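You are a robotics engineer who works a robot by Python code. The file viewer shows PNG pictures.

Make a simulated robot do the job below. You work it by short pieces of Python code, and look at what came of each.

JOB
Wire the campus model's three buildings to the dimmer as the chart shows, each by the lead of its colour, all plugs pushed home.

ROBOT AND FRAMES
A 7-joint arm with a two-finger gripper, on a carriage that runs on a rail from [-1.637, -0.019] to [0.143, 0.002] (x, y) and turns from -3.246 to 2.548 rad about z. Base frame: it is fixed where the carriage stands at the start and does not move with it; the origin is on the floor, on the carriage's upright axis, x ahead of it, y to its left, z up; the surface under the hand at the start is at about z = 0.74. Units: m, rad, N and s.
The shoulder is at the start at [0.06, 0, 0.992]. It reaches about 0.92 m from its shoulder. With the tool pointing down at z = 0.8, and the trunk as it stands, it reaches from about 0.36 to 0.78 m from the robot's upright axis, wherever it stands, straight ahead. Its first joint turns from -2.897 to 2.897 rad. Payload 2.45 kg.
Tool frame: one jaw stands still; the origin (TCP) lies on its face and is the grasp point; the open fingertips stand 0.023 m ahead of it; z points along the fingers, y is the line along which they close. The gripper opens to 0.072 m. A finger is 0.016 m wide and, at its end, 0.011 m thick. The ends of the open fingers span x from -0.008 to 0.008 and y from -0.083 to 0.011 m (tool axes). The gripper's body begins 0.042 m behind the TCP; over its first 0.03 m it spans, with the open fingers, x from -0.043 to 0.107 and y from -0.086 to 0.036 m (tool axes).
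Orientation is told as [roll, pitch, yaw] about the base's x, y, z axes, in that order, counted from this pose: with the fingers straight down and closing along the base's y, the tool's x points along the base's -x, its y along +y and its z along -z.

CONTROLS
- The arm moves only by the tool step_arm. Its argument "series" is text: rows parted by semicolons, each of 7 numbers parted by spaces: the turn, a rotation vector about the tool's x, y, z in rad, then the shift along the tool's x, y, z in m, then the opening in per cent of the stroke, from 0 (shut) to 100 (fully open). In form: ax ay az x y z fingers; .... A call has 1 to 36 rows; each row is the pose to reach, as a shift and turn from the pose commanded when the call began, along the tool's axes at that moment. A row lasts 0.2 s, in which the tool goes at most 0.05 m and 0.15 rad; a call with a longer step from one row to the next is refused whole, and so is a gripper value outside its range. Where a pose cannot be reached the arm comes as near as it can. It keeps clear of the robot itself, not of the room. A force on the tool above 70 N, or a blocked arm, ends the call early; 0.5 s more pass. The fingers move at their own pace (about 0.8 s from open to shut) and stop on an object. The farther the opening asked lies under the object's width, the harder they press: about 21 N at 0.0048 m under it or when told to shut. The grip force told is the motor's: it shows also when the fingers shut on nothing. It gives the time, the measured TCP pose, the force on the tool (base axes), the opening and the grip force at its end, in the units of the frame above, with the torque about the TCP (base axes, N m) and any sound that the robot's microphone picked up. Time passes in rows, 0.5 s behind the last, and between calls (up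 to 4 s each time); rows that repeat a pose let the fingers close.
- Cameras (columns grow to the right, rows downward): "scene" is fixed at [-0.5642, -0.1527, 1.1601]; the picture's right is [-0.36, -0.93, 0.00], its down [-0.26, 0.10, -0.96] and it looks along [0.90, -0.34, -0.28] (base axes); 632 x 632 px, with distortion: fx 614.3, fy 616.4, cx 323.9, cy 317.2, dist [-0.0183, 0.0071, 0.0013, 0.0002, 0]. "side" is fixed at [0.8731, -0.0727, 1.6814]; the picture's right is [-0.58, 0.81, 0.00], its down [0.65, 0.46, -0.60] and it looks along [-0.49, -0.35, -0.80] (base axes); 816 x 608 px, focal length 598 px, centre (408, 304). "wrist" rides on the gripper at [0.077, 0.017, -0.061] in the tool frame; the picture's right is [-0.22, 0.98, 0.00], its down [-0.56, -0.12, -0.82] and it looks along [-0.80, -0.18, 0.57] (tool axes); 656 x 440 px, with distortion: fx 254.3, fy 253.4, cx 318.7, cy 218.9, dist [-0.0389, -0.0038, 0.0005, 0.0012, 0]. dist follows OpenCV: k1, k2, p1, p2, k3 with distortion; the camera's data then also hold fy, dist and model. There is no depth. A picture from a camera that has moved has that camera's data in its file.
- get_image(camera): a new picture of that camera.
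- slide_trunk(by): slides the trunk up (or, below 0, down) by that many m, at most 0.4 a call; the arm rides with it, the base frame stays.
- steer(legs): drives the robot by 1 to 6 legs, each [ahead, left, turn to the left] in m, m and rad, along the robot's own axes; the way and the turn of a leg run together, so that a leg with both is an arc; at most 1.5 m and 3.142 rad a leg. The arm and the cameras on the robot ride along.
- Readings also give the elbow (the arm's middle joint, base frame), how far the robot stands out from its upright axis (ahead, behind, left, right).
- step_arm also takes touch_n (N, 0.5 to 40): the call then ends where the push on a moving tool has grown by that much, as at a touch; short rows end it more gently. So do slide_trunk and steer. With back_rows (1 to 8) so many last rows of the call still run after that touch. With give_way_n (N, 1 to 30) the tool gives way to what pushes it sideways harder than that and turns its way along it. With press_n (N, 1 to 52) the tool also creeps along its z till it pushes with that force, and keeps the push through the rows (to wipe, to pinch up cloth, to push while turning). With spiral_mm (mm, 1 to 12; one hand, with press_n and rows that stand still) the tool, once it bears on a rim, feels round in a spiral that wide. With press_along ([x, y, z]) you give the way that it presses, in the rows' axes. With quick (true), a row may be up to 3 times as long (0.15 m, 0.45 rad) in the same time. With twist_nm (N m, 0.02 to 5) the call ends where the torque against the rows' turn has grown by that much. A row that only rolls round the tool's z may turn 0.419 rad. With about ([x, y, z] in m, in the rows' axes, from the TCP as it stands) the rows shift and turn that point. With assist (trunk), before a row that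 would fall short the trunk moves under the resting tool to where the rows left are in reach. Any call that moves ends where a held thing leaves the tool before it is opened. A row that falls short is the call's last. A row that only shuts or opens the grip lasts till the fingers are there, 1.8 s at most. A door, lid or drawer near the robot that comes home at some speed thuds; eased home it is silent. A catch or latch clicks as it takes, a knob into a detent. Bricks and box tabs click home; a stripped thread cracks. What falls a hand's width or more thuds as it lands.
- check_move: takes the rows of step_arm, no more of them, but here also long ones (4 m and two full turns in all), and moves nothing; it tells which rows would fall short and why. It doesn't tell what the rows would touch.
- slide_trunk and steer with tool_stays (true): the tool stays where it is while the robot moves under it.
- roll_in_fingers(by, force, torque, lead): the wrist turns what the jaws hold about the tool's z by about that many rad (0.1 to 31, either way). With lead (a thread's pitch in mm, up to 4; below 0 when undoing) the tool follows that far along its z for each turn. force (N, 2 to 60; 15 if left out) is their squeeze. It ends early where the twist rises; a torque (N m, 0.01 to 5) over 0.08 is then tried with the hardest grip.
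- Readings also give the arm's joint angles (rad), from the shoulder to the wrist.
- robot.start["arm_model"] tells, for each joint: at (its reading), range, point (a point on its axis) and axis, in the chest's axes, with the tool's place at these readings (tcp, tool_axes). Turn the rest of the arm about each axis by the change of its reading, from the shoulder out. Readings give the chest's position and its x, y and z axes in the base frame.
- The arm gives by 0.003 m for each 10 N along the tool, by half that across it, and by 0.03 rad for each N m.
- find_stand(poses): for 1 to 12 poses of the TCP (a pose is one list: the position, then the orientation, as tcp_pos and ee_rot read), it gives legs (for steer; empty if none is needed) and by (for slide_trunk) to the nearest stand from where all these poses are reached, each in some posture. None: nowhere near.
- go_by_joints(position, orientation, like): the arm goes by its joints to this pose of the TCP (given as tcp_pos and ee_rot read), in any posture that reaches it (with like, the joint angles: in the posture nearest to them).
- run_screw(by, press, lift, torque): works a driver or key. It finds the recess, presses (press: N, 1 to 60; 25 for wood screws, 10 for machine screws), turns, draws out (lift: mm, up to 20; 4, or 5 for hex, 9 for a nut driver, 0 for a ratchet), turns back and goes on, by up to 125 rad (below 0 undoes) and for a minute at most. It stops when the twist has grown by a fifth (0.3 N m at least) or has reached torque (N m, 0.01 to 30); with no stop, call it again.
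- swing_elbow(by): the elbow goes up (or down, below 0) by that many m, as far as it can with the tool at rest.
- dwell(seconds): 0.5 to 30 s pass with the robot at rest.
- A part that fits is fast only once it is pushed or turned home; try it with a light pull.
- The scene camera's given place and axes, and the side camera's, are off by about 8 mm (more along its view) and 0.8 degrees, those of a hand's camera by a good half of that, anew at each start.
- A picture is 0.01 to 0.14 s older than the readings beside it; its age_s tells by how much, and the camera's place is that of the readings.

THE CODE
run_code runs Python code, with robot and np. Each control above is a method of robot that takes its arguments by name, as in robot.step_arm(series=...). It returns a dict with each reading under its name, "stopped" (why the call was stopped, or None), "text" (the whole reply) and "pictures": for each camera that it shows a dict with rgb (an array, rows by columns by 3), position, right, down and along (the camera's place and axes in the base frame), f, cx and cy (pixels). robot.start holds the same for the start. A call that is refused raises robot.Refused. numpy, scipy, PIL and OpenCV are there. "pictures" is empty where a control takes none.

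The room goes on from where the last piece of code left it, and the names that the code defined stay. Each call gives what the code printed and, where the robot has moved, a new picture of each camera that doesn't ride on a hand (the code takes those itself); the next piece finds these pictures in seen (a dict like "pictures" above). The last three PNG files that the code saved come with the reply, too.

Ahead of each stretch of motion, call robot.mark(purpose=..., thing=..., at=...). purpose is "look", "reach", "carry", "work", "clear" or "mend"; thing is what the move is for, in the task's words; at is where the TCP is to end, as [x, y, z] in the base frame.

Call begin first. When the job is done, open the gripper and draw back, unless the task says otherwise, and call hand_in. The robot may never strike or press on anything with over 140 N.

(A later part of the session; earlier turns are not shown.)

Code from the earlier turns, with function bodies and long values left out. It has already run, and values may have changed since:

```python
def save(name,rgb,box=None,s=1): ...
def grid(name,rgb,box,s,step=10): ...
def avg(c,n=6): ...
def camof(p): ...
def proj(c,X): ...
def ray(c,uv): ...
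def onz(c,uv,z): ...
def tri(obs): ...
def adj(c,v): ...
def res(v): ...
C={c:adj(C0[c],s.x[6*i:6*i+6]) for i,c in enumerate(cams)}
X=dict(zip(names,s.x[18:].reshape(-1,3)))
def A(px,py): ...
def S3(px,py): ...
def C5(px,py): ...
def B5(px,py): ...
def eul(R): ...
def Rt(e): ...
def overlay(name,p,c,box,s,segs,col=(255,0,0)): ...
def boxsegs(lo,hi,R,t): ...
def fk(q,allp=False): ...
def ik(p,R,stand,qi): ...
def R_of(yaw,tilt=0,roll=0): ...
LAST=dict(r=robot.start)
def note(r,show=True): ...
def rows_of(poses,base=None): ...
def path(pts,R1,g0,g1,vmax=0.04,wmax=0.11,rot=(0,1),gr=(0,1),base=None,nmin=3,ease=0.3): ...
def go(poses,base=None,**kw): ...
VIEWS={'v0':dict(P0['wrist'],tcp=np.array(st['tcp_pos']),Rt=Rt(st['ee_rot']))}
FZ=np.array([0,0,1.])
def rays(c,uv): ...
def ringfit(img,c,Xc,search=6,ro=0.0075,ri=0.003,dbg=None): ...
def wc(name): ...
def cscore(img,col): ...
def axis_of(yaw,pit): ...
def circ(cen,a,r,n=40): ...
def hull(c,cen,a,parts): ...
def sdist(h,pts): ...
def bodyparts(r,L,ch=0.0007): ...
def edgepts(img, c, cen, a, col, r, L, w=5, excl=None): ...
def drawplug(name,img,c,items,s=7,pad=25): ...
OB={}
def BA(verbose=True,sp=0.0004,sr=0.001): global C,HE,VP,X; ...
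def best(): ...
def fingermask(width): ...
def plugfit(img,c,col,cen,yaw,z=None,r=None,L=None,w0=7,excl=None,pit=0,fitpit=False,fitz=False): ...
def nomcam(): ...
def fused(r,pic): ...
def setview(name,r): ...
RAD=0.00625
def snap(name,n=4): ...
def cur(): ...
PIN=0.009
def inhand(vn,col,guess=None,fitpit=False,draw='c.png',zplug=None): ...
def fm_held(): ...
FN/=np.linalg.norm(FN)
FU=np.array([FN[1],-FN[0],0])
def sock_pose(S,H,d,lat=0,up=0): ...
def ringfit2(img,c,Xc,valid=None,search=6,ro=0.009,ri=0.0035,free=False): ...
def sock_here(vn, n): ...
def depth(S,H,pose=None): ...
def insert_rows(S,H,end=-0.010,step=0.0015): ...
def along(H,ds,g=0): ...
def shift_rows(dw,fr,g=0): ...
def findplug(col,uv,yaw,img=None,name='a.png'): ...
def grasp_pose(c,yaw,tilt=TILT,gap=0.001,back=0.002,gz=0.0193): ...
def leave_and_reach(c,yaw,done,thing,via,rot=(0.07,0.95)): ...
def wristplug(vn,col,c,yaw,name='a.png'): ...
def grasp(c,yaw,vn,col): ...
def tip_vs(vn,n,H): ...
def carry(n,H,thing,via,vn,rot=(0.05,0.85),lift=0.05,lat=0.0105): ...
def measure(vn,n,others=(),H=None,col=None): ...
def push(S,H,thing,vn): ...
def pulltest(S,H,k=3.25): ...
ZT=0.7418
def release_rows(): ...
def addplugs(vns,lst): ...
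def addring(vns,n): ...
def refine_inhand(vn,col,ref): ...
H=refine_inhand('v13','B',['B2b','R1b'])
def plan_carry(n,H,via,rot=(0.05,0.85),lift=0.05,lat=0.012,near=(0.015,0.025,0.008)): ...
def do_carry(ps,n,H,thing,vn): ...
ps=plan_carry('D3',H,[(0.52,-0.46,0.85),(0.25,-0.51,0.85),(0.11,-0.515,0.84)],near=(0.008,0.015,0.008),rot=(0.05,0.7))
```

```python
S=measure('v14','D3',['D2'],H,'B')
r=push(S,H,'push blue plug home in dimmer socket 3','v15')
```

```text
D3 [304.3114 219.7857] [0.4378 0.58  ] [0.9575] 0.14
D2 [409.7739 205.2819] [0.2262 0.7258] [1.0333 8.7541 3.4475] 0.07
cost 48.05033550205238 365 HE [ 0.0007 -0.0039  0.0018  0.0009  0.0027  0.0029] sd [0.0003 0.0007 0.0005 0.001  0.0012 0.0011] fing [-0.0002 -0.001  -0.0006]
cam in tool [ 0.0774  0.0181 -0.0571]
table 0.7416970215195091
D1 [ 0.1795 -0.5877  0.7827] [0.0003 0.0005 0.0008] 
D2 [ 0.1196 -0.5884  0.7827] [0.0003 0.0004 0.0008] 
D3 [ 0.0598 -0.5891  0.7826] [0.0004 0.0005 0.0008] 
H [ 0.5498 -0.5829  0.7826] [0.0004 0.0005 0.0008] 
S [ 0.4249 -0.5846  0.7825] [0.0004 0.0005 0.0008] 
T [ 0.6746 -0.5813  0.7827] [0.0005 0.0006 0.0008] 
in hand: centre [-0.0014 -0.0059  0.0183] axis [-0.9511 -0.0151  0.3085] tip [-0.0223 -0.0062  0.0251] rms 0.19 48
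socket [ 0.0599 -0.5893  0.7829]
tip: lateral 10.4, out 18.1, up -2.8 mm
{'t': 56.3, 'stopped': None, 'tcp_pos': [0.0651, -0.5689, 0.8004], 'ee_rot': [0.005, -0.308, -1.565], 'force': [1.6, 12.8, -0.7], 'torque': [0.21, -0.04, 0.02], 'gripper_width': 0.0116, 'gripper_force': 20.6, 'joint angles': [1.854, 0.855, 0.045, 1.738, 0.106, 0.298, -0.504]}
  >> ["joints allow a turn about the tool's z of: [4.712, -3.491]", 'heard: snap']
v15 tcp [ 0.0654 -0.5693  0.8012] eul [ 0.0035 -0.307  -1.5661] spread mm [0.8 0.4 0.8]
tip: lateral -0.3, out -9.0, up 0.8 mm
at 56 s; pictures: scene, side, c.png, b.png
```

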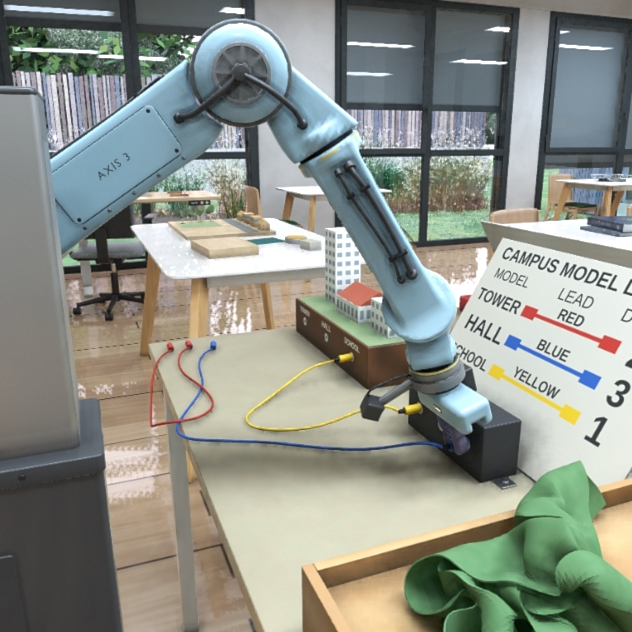

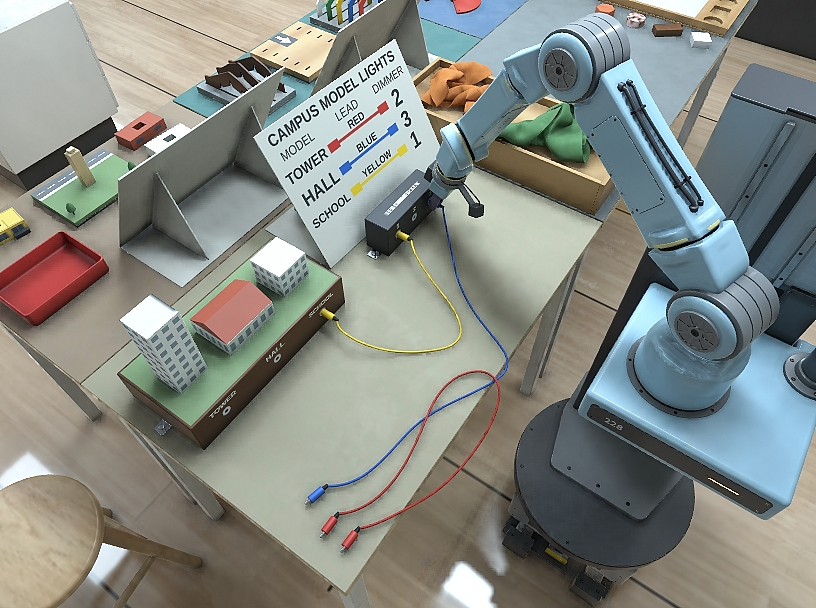

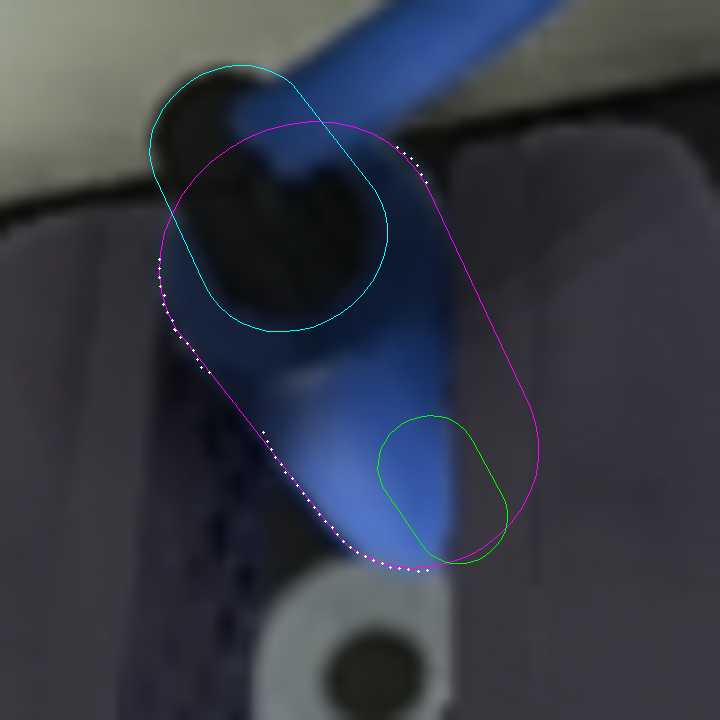

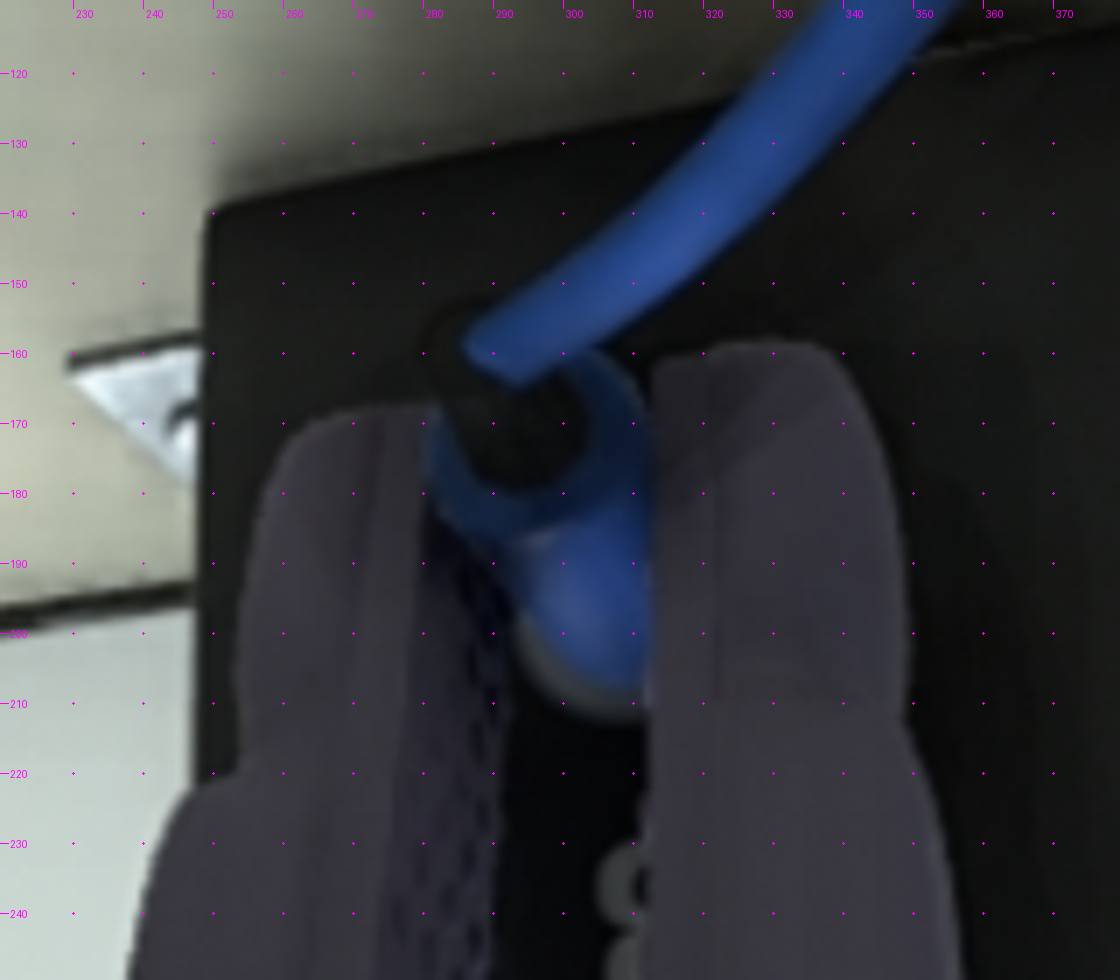

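```python
r=pulltest(S,H,k=2.7)
sd=avg('side')['rgb']
cB2,yB2=findplug('B',(315.8,494),-0.19,sd)
grid('b.png',sd,(280,320,540,570),4); grid('c.png',avg('scene')['rgb'],(130,325,290,460),6)
```

```text
{'t': 57.4, 'stopped': None, 'tcp_pos': [0.0652, -0.5687, 0.8002], 'ee_rot': [-0.004, -0.317, -1.565], 'force': [-1.7, -1.5, -3.7], 'torque': [0.07, 0.01, -0.06], 'gripper_width': 0.0116, 'gripper_force': 20.9, 'joint angles': [1.855, 0.85, 0.049, 1.751, 0.112, 0.274, -0.501]}
  >> ['mean force: [-2.56, -1.45, -3.24]', "joints allow a turn about the tool's z of: [4.712, -3.491]"]
tip: lateral 0.2, out -8.8, up 1.2 mm
plug [ 0.6875 -0.3789  0.748 ] yaw -11.4 rms 0.19 40
at 57 s; pictures: scene, side, a.png, b.png, c.png
```

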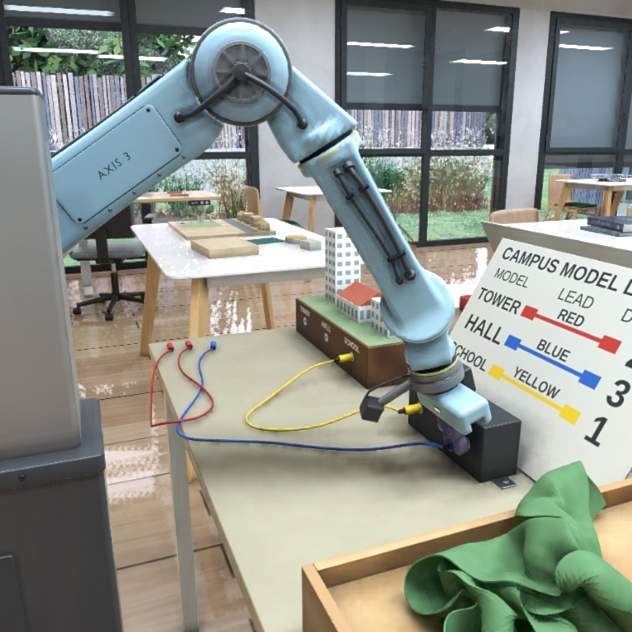

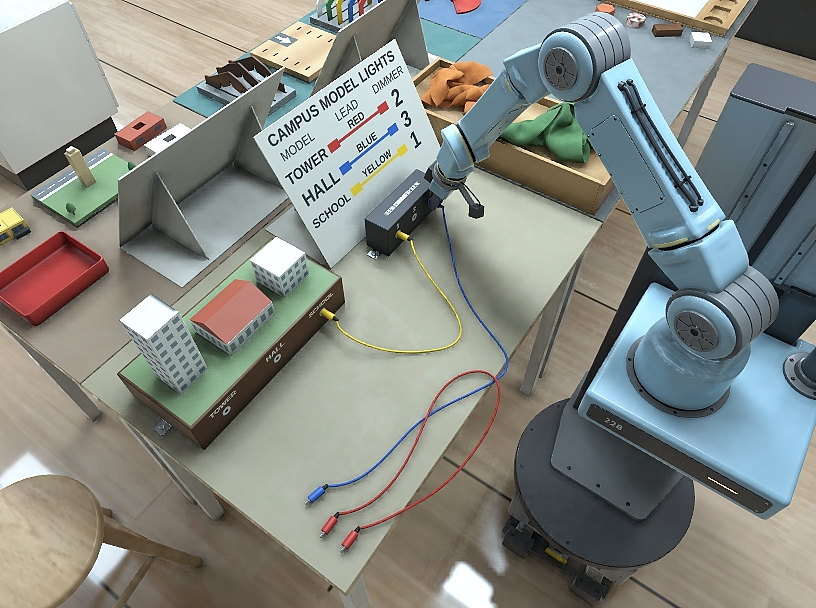

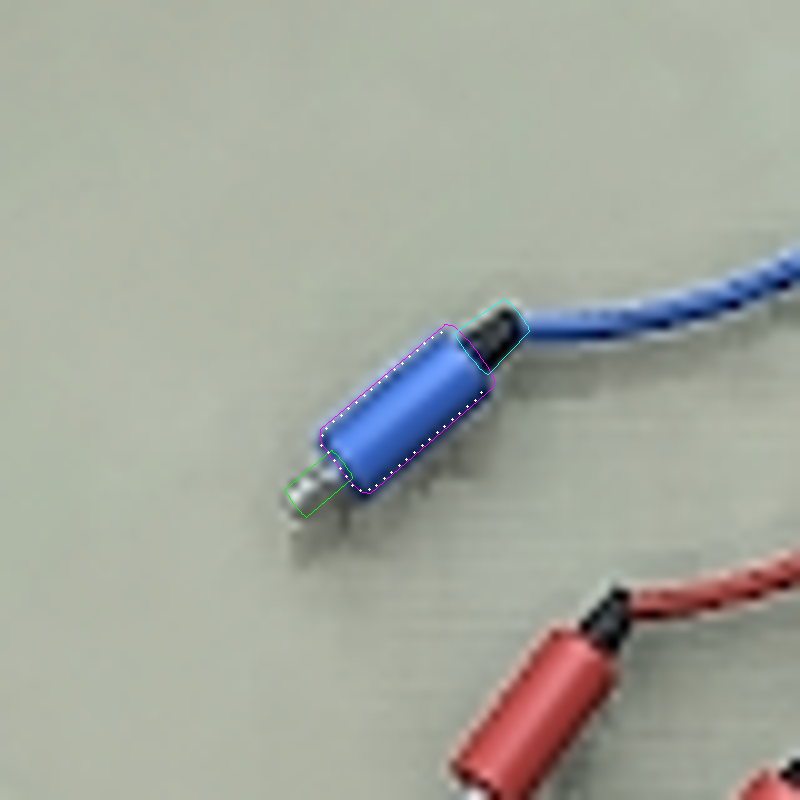

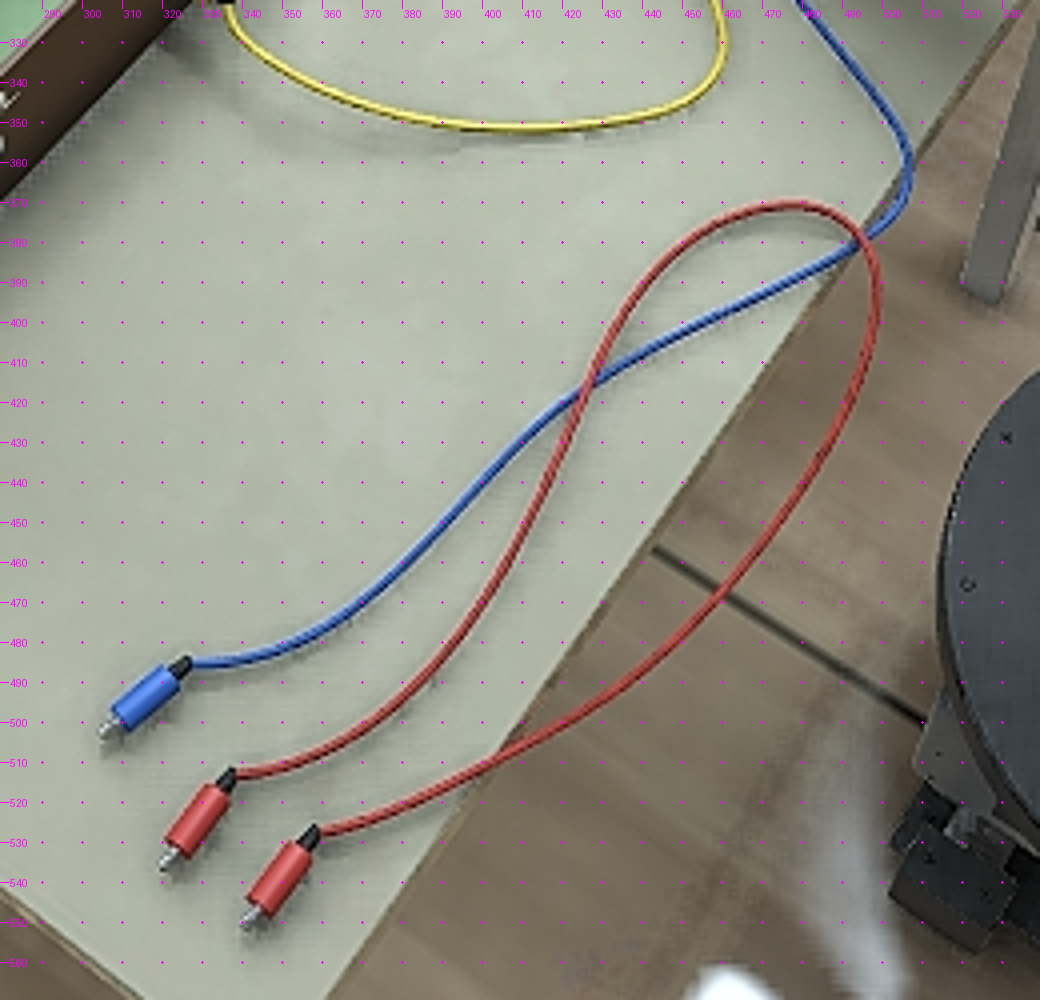

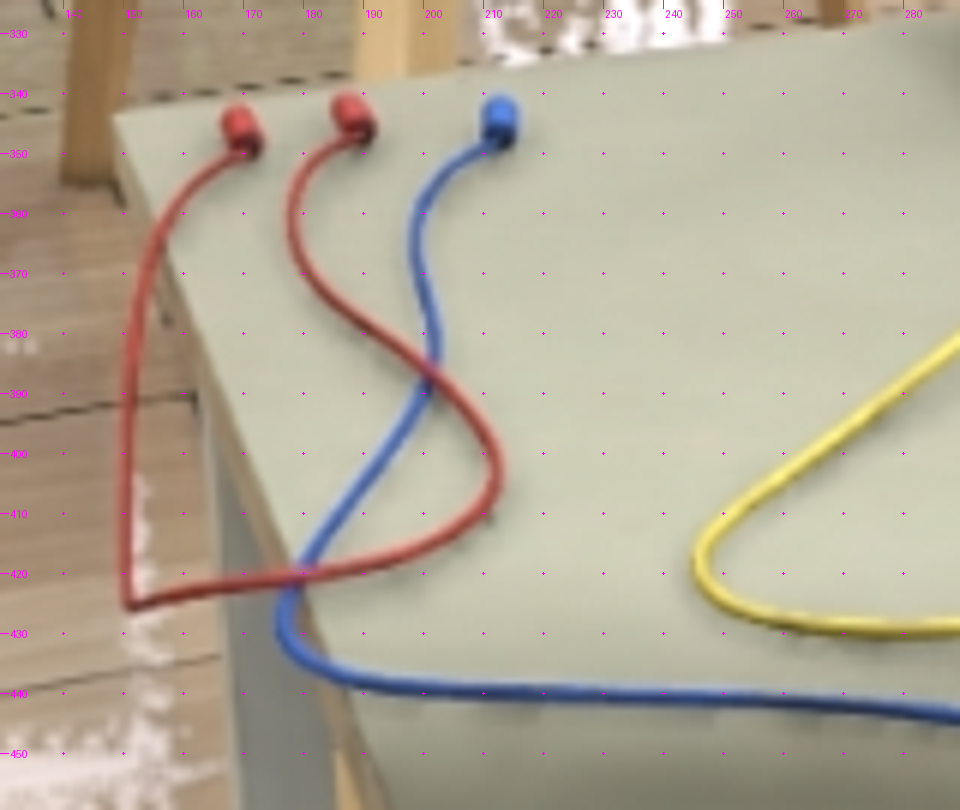

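```python
cB2=X['B2b'].copy(); yB2=np.radians(-11.3)
leave_and_reach(cB2,yB2,'blue plug in dimmer socket 3','blue lead, second plug',[(0.16,-0.51,0.87),(0.50,-0.42,0.86)],rot=(0.2,0.97))
v=snap('v16'); save('b.png',v['rgb'],s=2)
cB2,yB2=wristplug('v16','B',cB2,yB2)
grid('c.png',avg('scene')['rgb'],(380,380,490,470),9)
```

```text
{'t': 58.9, 'stopped': None, 'tcp_pos': [0.0676, -0.57, 0.8003], 'ee_rot': [-0.004, -0.317, -1.563], 'force': [0.5, 0.6, -0.1], 'torque': [-0.01, -0.03, -0.01], 'gripper_width': 0.0255, 'gripper_force': 0.0, 'joint angles': [1.85, 0.85, 0.049, 1.749, 0.112, 0.278, -0.499]}
  >> ["joints allow a turn about the tool's z of: [4.712, -3.491]"]
20 every row is in reach
{'t': 63.4, 'stopped': None, 'tcp_pos': [0.6755, -0.3646, 0.7998], 'ee_rot': [-0.001, -0.31, -0.199], 'force': [0.1, -0.6, -0.4], 'torque': [0.02, 0.01, 0.01], 'gripper_width': 0.0255, 'gripper_force': 0.0, 'joint angles': [0.846, 0.901, 0.225, 1.653, -0.162, 0.382, -0.567]}
  >> ["joints allow a turn about the tool's z of: [4.887, -3.142]"]
[ 0.6739 -0.366   0.8006]
v16 tcp [ 0.6759 -0.3647  0.8004] eul [-0.     -0.3096 -0.1977] spread mm [0.8 0.4 0.6]
free size [ 0.6896 -0.3791  0.748 ] -11.7 [0.0063 0.0265] 0.13
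at 63 s; pictures: scene, side, b.png, a.png, c.png
```

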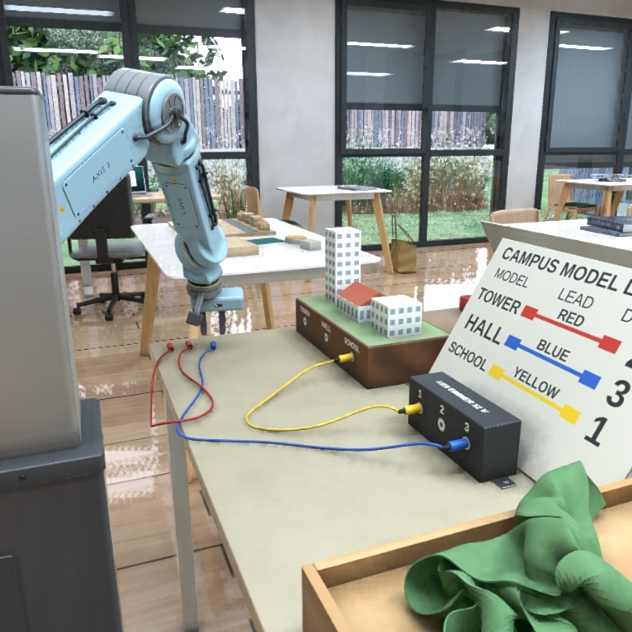

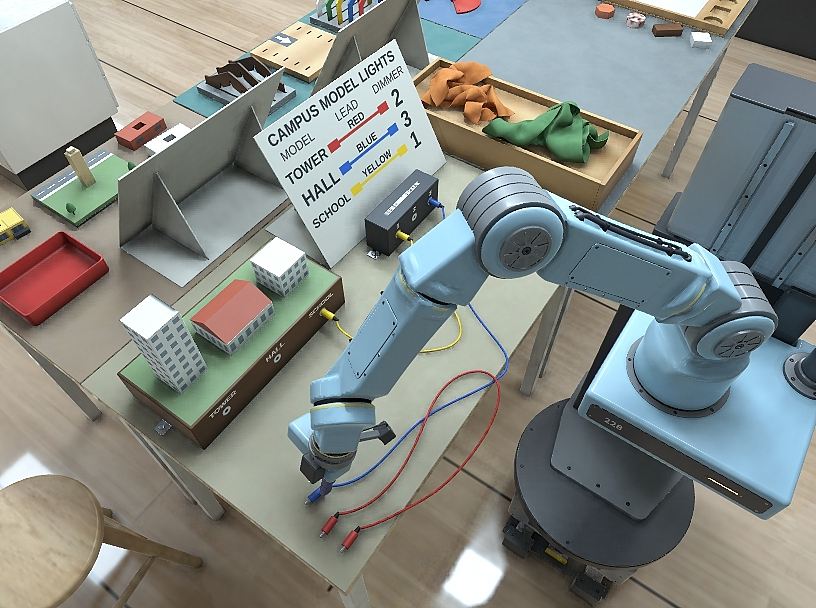

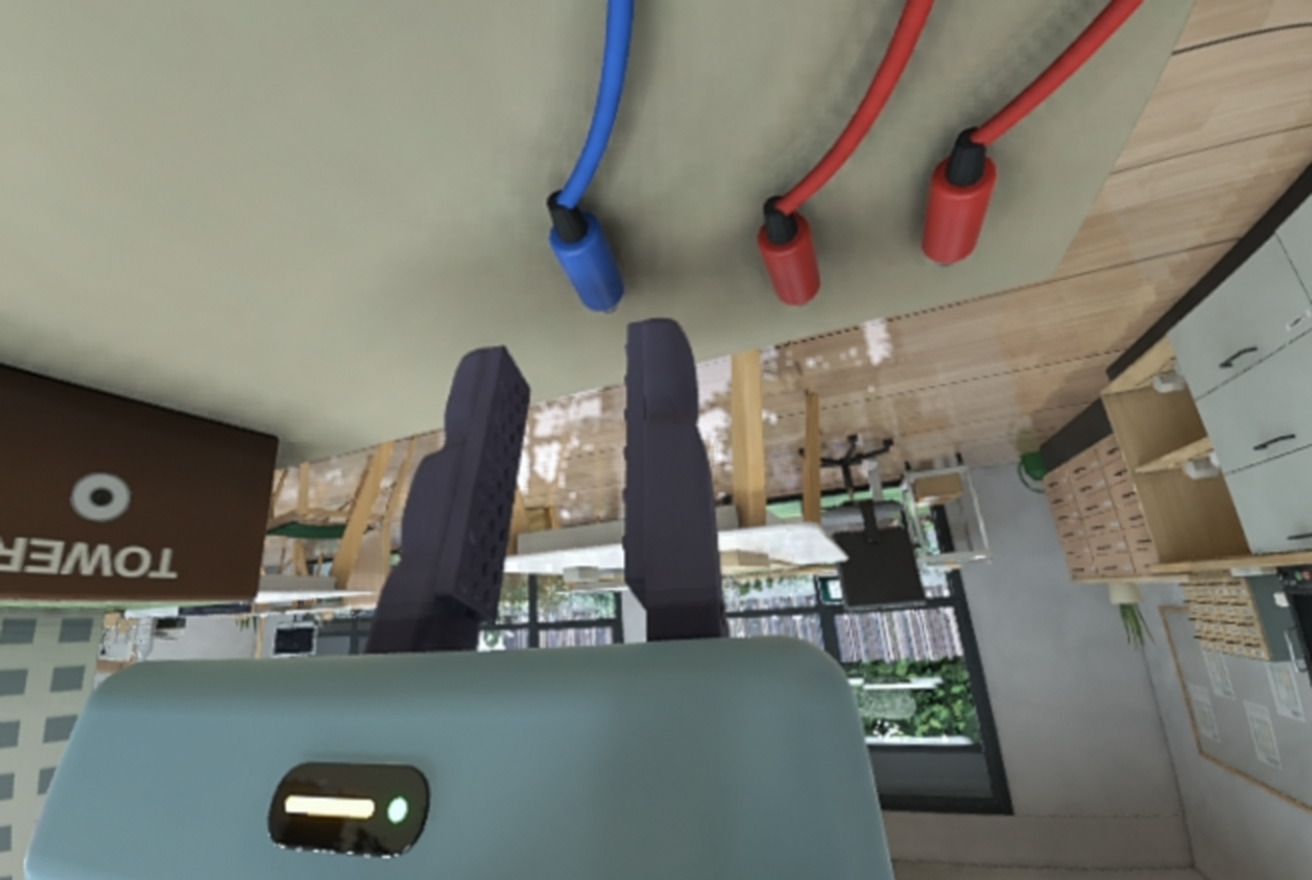

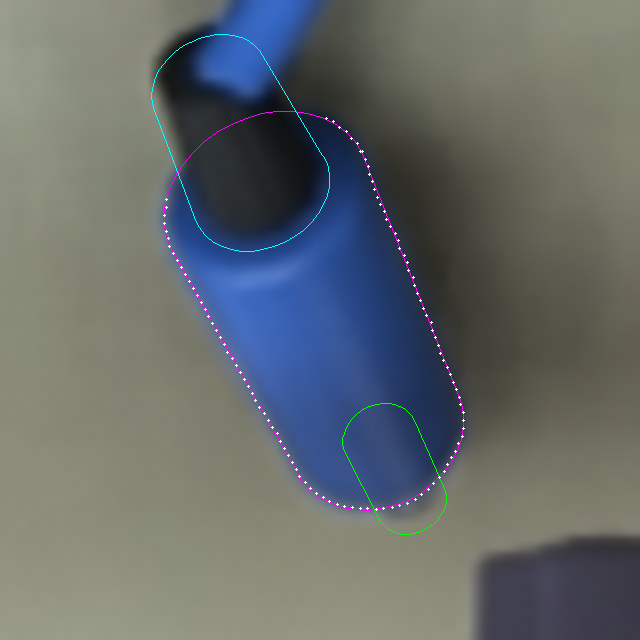

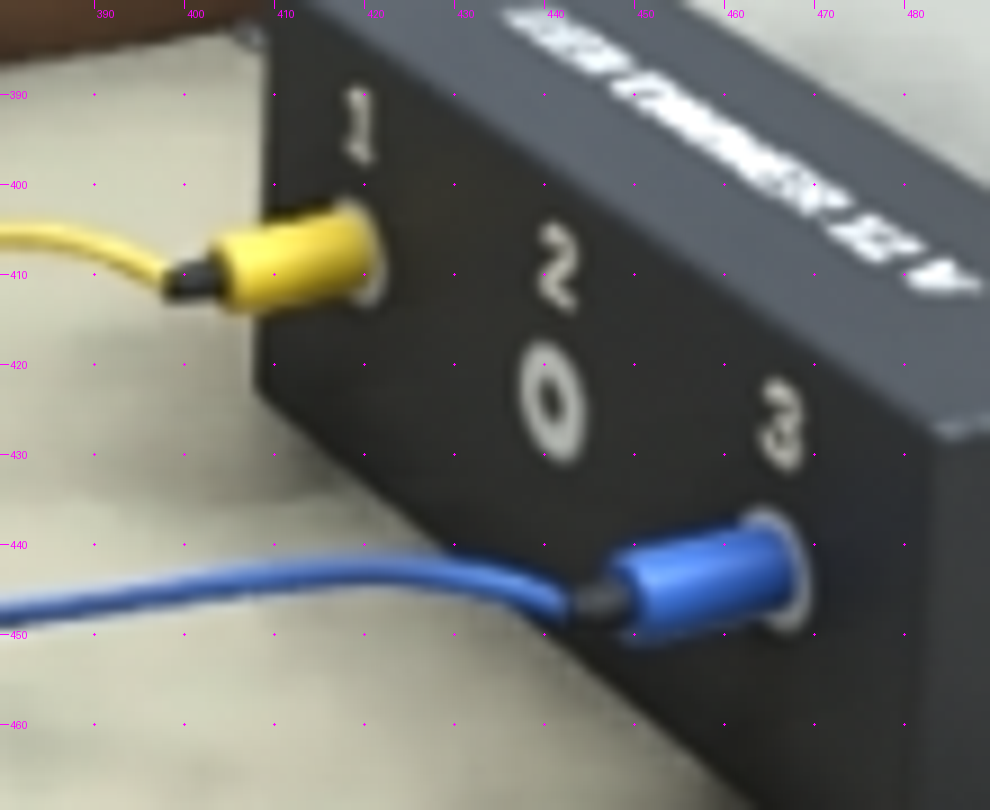

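```python
H=grasp(cB2,yB2,'v17','B')
addplugs(['v16','v17'],[('R1c',X['R1b'],0.04),('R2c',X['R2b'],0.04)]); addring(['v16','v17'],'T')
BA(verbose=False,sp=0.0006,sr=0.0008)
H=refine_inhand('v17','B',['R1c','R2c'])
ps=plan_carry('H',H,[(0.66,-0.45,0.805),(0.615,-0.505,0.805)],near=(0.008,0.012,0.002),rot=(0.05,0.92),lift=0.025)
```

```text
{'t': 65.9, 'stopped': None, 'tcp_pos': [0.6808, -0.3722, 0.765], 'ee_rot': [-0.001, -0.316, -0.206], 'force': [0.3, 0.5, 0.2], 'torque': [0.04, 0.01, 0.0], 'gripper_width': 0.0116, 'gripper_force': 20.8, 'joint angles': [0.843, 0.979, 0.216, 1.613, -0.154, 0.333, -0.555]}
  >> ['mean force: [-0.04, 0.21, 0.0]', "joints allow a turn about the tool's z of: [4.887, -3.142]"]
aim [ 0.6823 -0.371   0.7656]
v17 tcp [ 0.6809 -0.3719  0.7653] eul [-0.0004 -0.3156 -0.2062] spread mm [0.2 1.  0.3]
in hand: centre [-0.0027 -0.006   0.019 ] axis [-0.9504 -0.0197  0.3104] tip [-0.0236 -0.0065  0.0258] rms 0.26 57
axis y -0.01966767256079952
R1c v16 [ 0.714  -0.3312  0.748 ] 1.2 [0.0063 0.0265] 0.12
R1c v17 [ 0.7129 -0.332   0.748 ] 1.4 [0.0062 0.0263] 0.13
R2c v16 [ 0.7128 -0.2915  0.748 ] 0.2 [0.0063 0.0263] 0.11
R2c v17 [ 0.7119 -0.2927  0.748 ] 0.4 [0.0063 0.0259] 0.11
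T v16 [0.3754 1.4361] [0.9337 8.7851 3.5933] 0.09
T v17 [0.2191 0.6151] [0.9932 8.7305 3.5897] 0.08
cost 47.644226937356386 391 HE [ 0.0007 -0.0038  0.0018  0.0009  0.0028  0.0035] sd [0.0003 0.0007 0.0005 0.0011 0.0012 0.0011] fing [-0.0002 -0.0011 -0.0006]
cam in tool [ 0.0774  0.018  -0.0572]
table 0.7418801312072101
D1 [ 0.1795 -0.5877  0.7828] [0.0004 0.0005 0.0009] 
D2 [ 0.1196 -0.5884  0.7828] [0.0004 0.0005 0.0008] 
D3 [ 0.0597 -0.5891  0.7827] [0.0005 0.0005 0.0008] 
H [ 0.5498 -0.583   0.7828] [0.0004 0.0005 0.0008] 
S [ 0.4248 -0.5846  0.7826] [0.0004 0.0005 0.0008] 
T [ 0.6746 -0.5813  0.7829] [0.0005 0.0006 0.0008] 
dz -5.333910698623878e-05 plug z 0.7482921955665957
in hand: centre [-0.0025 -0.006   0.0186] axis [-0.9505 -0.0171  0.3104] tip [-0.0235 -0.0063  0.0255] rms 0.25 57
19 every row is in reach
[ 0.6809 -0.3719  0.7669] -0.21 [ 0.84  0.98  0.22  1.61 -0.16  0.34 -0.56]
[ 0.6806 -0.3728  0.7717] -0.21 [ 0.85  0.97  0.22  1.61 -0.16  0.35 -0.56]
[ 0.6796 -0.3766  0.7788] -0.22 [ 0.85  0.96  0.22  1.61 -0.16  0.36 -0.56]
[ 0.6771 -0.385   0.7862] -0.27 [ 0.84  0.94  0.2   1.6  -0.14  0.38 -0.53]
[ 0.6732 -0.3977  0.7923] -0.35 [ 0.83  0.94  0.16  1.58 -0.12  0.39 -0.48]
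[ 0.6685 -0.4119  0.7965] -0.46 [ 0.82  0.93  0.11  1.57 -0.09  0.4  -0.41]
[ 0.6632 -0.4263  0.7994] -0.58 [ 0.79  0.93  0.05  1.55 -0.06  0.41 -0.33]
[ 0.6573 -0.4405  0.8014] -0.71 [ 0.76  0.94 -0.01  1.53 -0.02  0.42 -0.24]
[ 0.6505 -0.4544  0.803 ] -0.84 [ 0.73  0.94 -0.08  1.51  0.01  0.44 -0.14]
[ 0.6426 -0.4677  0.8041] -0.98 [ 0.7   0.95 -0.15  1.48  0.04  0.47 -0.05]
[ 0.6334 -0.4802  0.8046] -1.11 [ 0.68  0.97 -0.22  1.46  0.07  0.5   0.05]
[ 0.6228 -0.4916  0.8047] -1.24 [ 0.66  0.98 -0.28  1.45  0.09  0.52  0.13]
[ 0.6111 -0.5018  0.8044] -1.35 [ 0.65  1.   -0.34  1.43  0.11  0.55  0.21]
[ 0.5985 -0.5109  0.8039] -1.45 [ 0.64  1.01 -0.38  1.43  0.13  0.57  0.27]
[ 0.5864 -0.5192  0.8031] -1.52 [ 0.65  1.02 -0.41  1.42  0.14  0.59  0.31]
[ 0.5772 -0.526   0.8023] -1.56 [ 0.66  1.02 -0.42  1.42  0.15  0.6   0.32]
[ 0.5712 -0.5315  0.8015] -1.56 [ 0.67  1.02 -0.41  1.42  0.15  0.59  0.31]
[ 0.5681 -0.5352  0.8009] -1.56 [ 0.68  1.02 -0.41  1.41  0.15  0.59  0.3 ]
[ 0.5671 -0.5365  0.8007] -1.56 [ 0.69  1.03 -0.41  1.41  0.15  0.6   0.3 ]
at 66 s; pictures: scene, side, c.png
```

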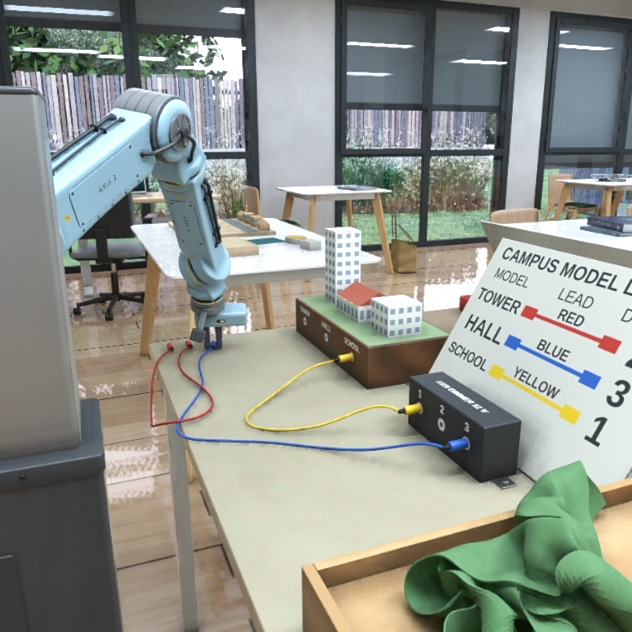

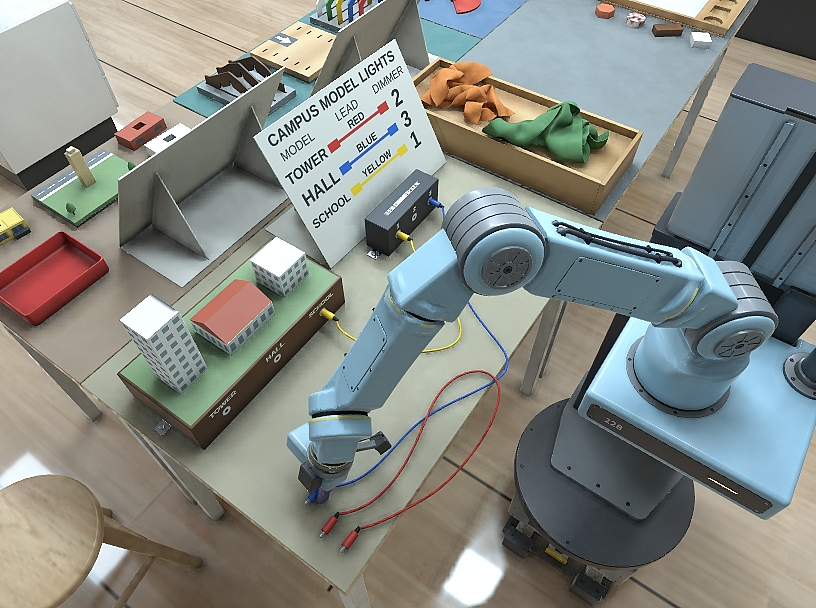

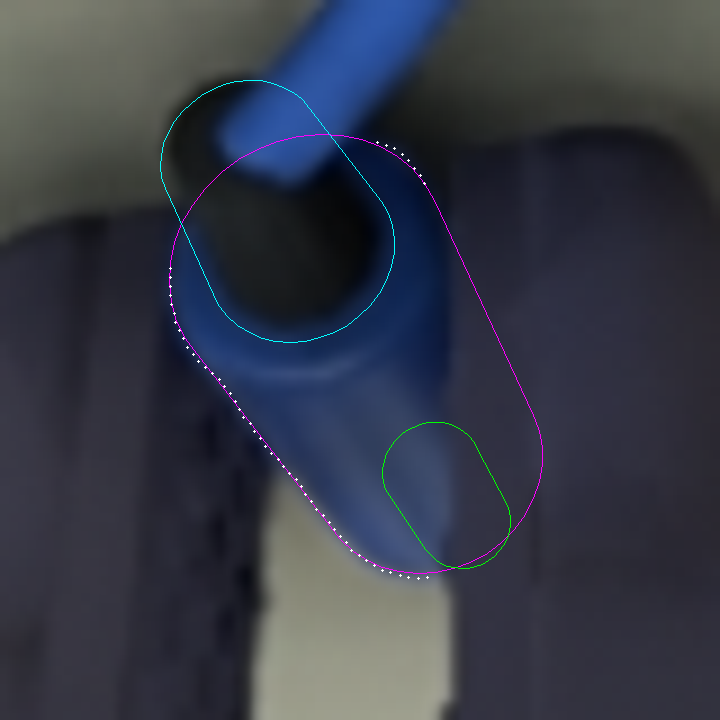

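```python
do_carry(ps,'H',H,'blue plug to the hall socket','v18')
```

```text
{'t': 70.0, 'stopped': None, 'tcp_pos': [0.5678, -0.536, 0.8006], 'ee_rot': [0.002, -0.316, -1.556], 'force': [0.4, 0.2, -0.6], 'torque': [-0.02, -0.03, -0.01], 'gripper_width': 0.0116, 'gripper_force': 21.1, 'joint angles': [0.684, 1.025, -0.412, 1.412, 0.159, 0.592, 0.29]}
  >> ["joints allow a turn about the tool's z of: [3.491, -4.014]"]
aim [ 0.5671 -0.5365  0.8007]
v18 tcp [ 0.5676 -0.537   0.8007] eul [ 0.0011 -0.3166 -1.5553] spread mm [0.8 1.  0.5]
at 70 s; pictures: scene, side, a.png, b.png
```

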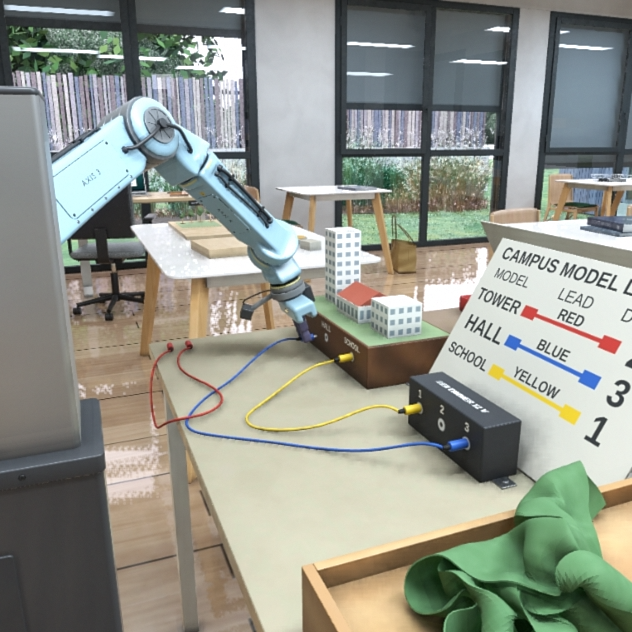

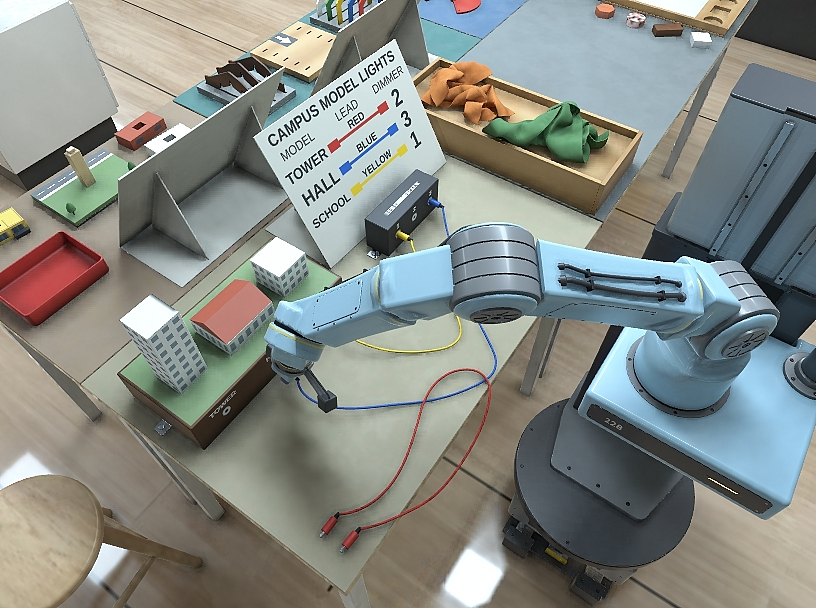

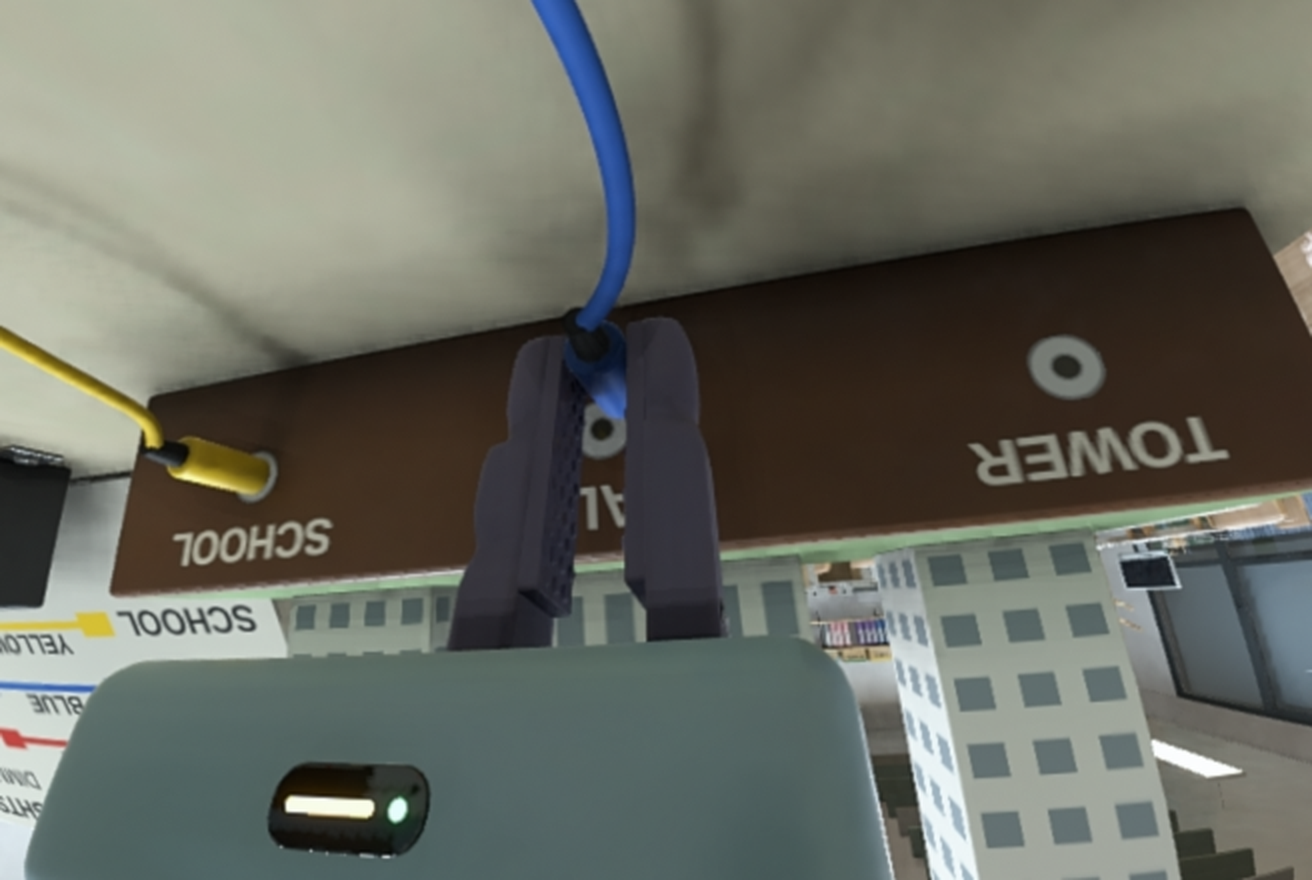

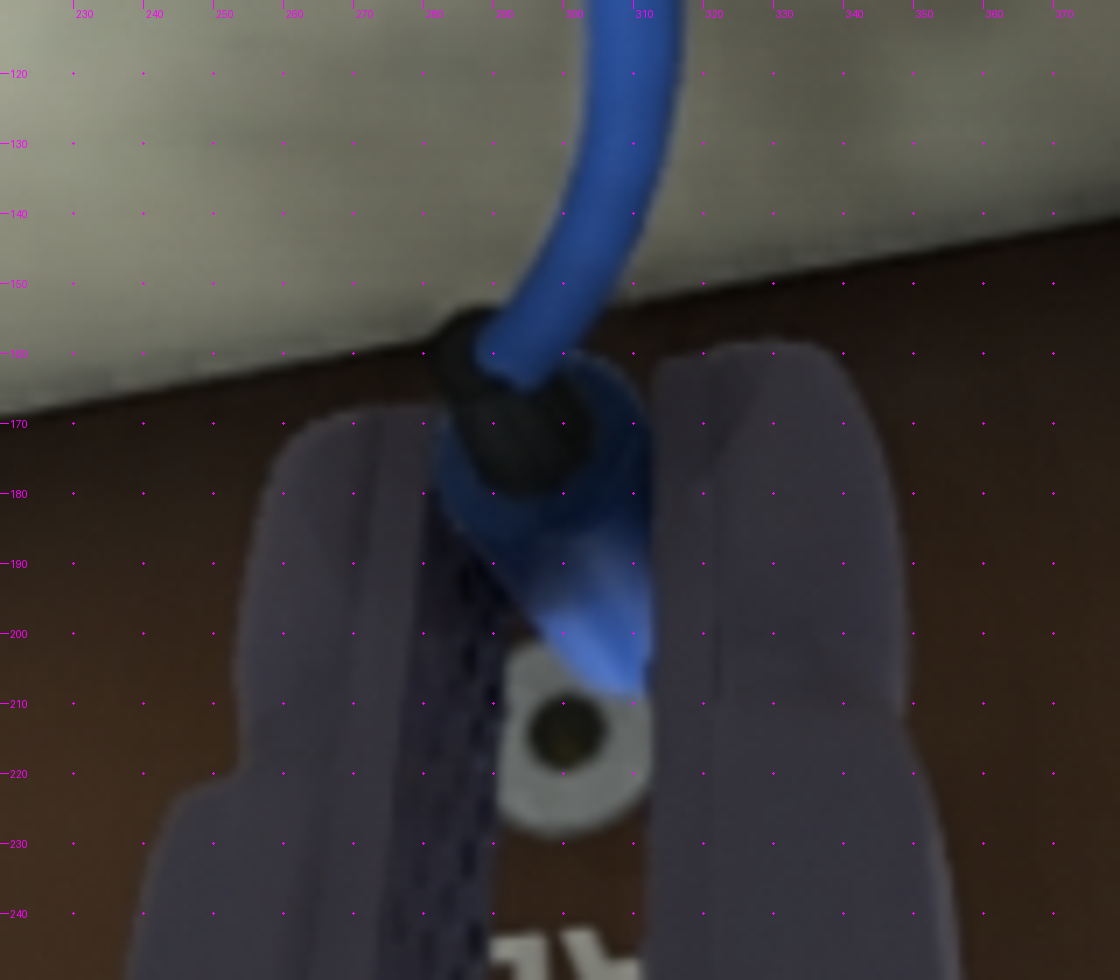

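```python
S=measure('v18','H',['T'],H,'B')
r=push(S,H,'push blue plug home in the hall socket','v19')
```

```text
H [300.4838 213.9394] [0.9216 1.0999] [0.9444] 0.27
T [532.69   182.8973] [-0.0409  1.5452] [1.1248 8.7209 3.5153] 0.08
cost 52.13059532152659 401 HE [ 0.0007 -0.0038  0.0017  0.0007  0.0025  0.0033] sd [0.0003 0.0007 0.0004 0.001  0.0012 0.0009] fing [-0.0002 -0.0011 -0.0006]
cam in tool [ 0.0774  0.0181 -0.0573]
table 0.7418730821155752
D1 [ 0.1794 -0.5877  0.7828] [0.0003 0.0005 0.0008] 
D2 [ 0.1195 -0.5884  0.7828] [0.0003 0.0004 0.0008] 
D3 [ 0.0597 -0.5891  0.7828] [0.0004 0.0005 0.0008] 
H [ 0.5498 -0.5831  0.7829] [0.0003 0.0004 0.0008] 
S [ 0.4249 -0.5847  0.7827] [0.0004 0.0004 0.0008] 
T [ 0.6746 -0.5816  0.783 ] [0.0004 0.0005 0.0008] 
in hand: centre [-0.0026 -0.006   0.0187] axis [-0.9504 -0.0225  0.3103] tip [-0.0236 -0.0065  0.0255] rms 0.23 43
socket [ 0.55   -0.5836  0.7833]
tip: lateral 12.3, out 16.1, up 0.5 mm
{'t': 73.2, 'stopped': None, 'tcp_pos': [0.555, -0.5614, 0.8], 'ee_rot': [-0.001, -0.304, -1.559], 'force': [-2.4, 15.7, 1.2], 'torque': [0.25, 0.1, -0.16], 'gripper_width': 0.0116, 'gripper_force': 20.9, 'joint angles': [0.744, 1.054, -0.4, 1.33, 0.14, 0.656, 0.244]}
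  >> ["joints allow a turn about the tool's z of: [3.491, -4.014]", 'heard: snap']
v19 tcp [ 0.5556 -0.5616  0.801 ] eul [-0.0004 -0.3027 -1.5584] spread mm [0.6 0.7 1. ]
tip: lateral -0.2, out -8.1, up 0.0 mm
at 73 s; pictures: scene, side, c.png, b.png
```

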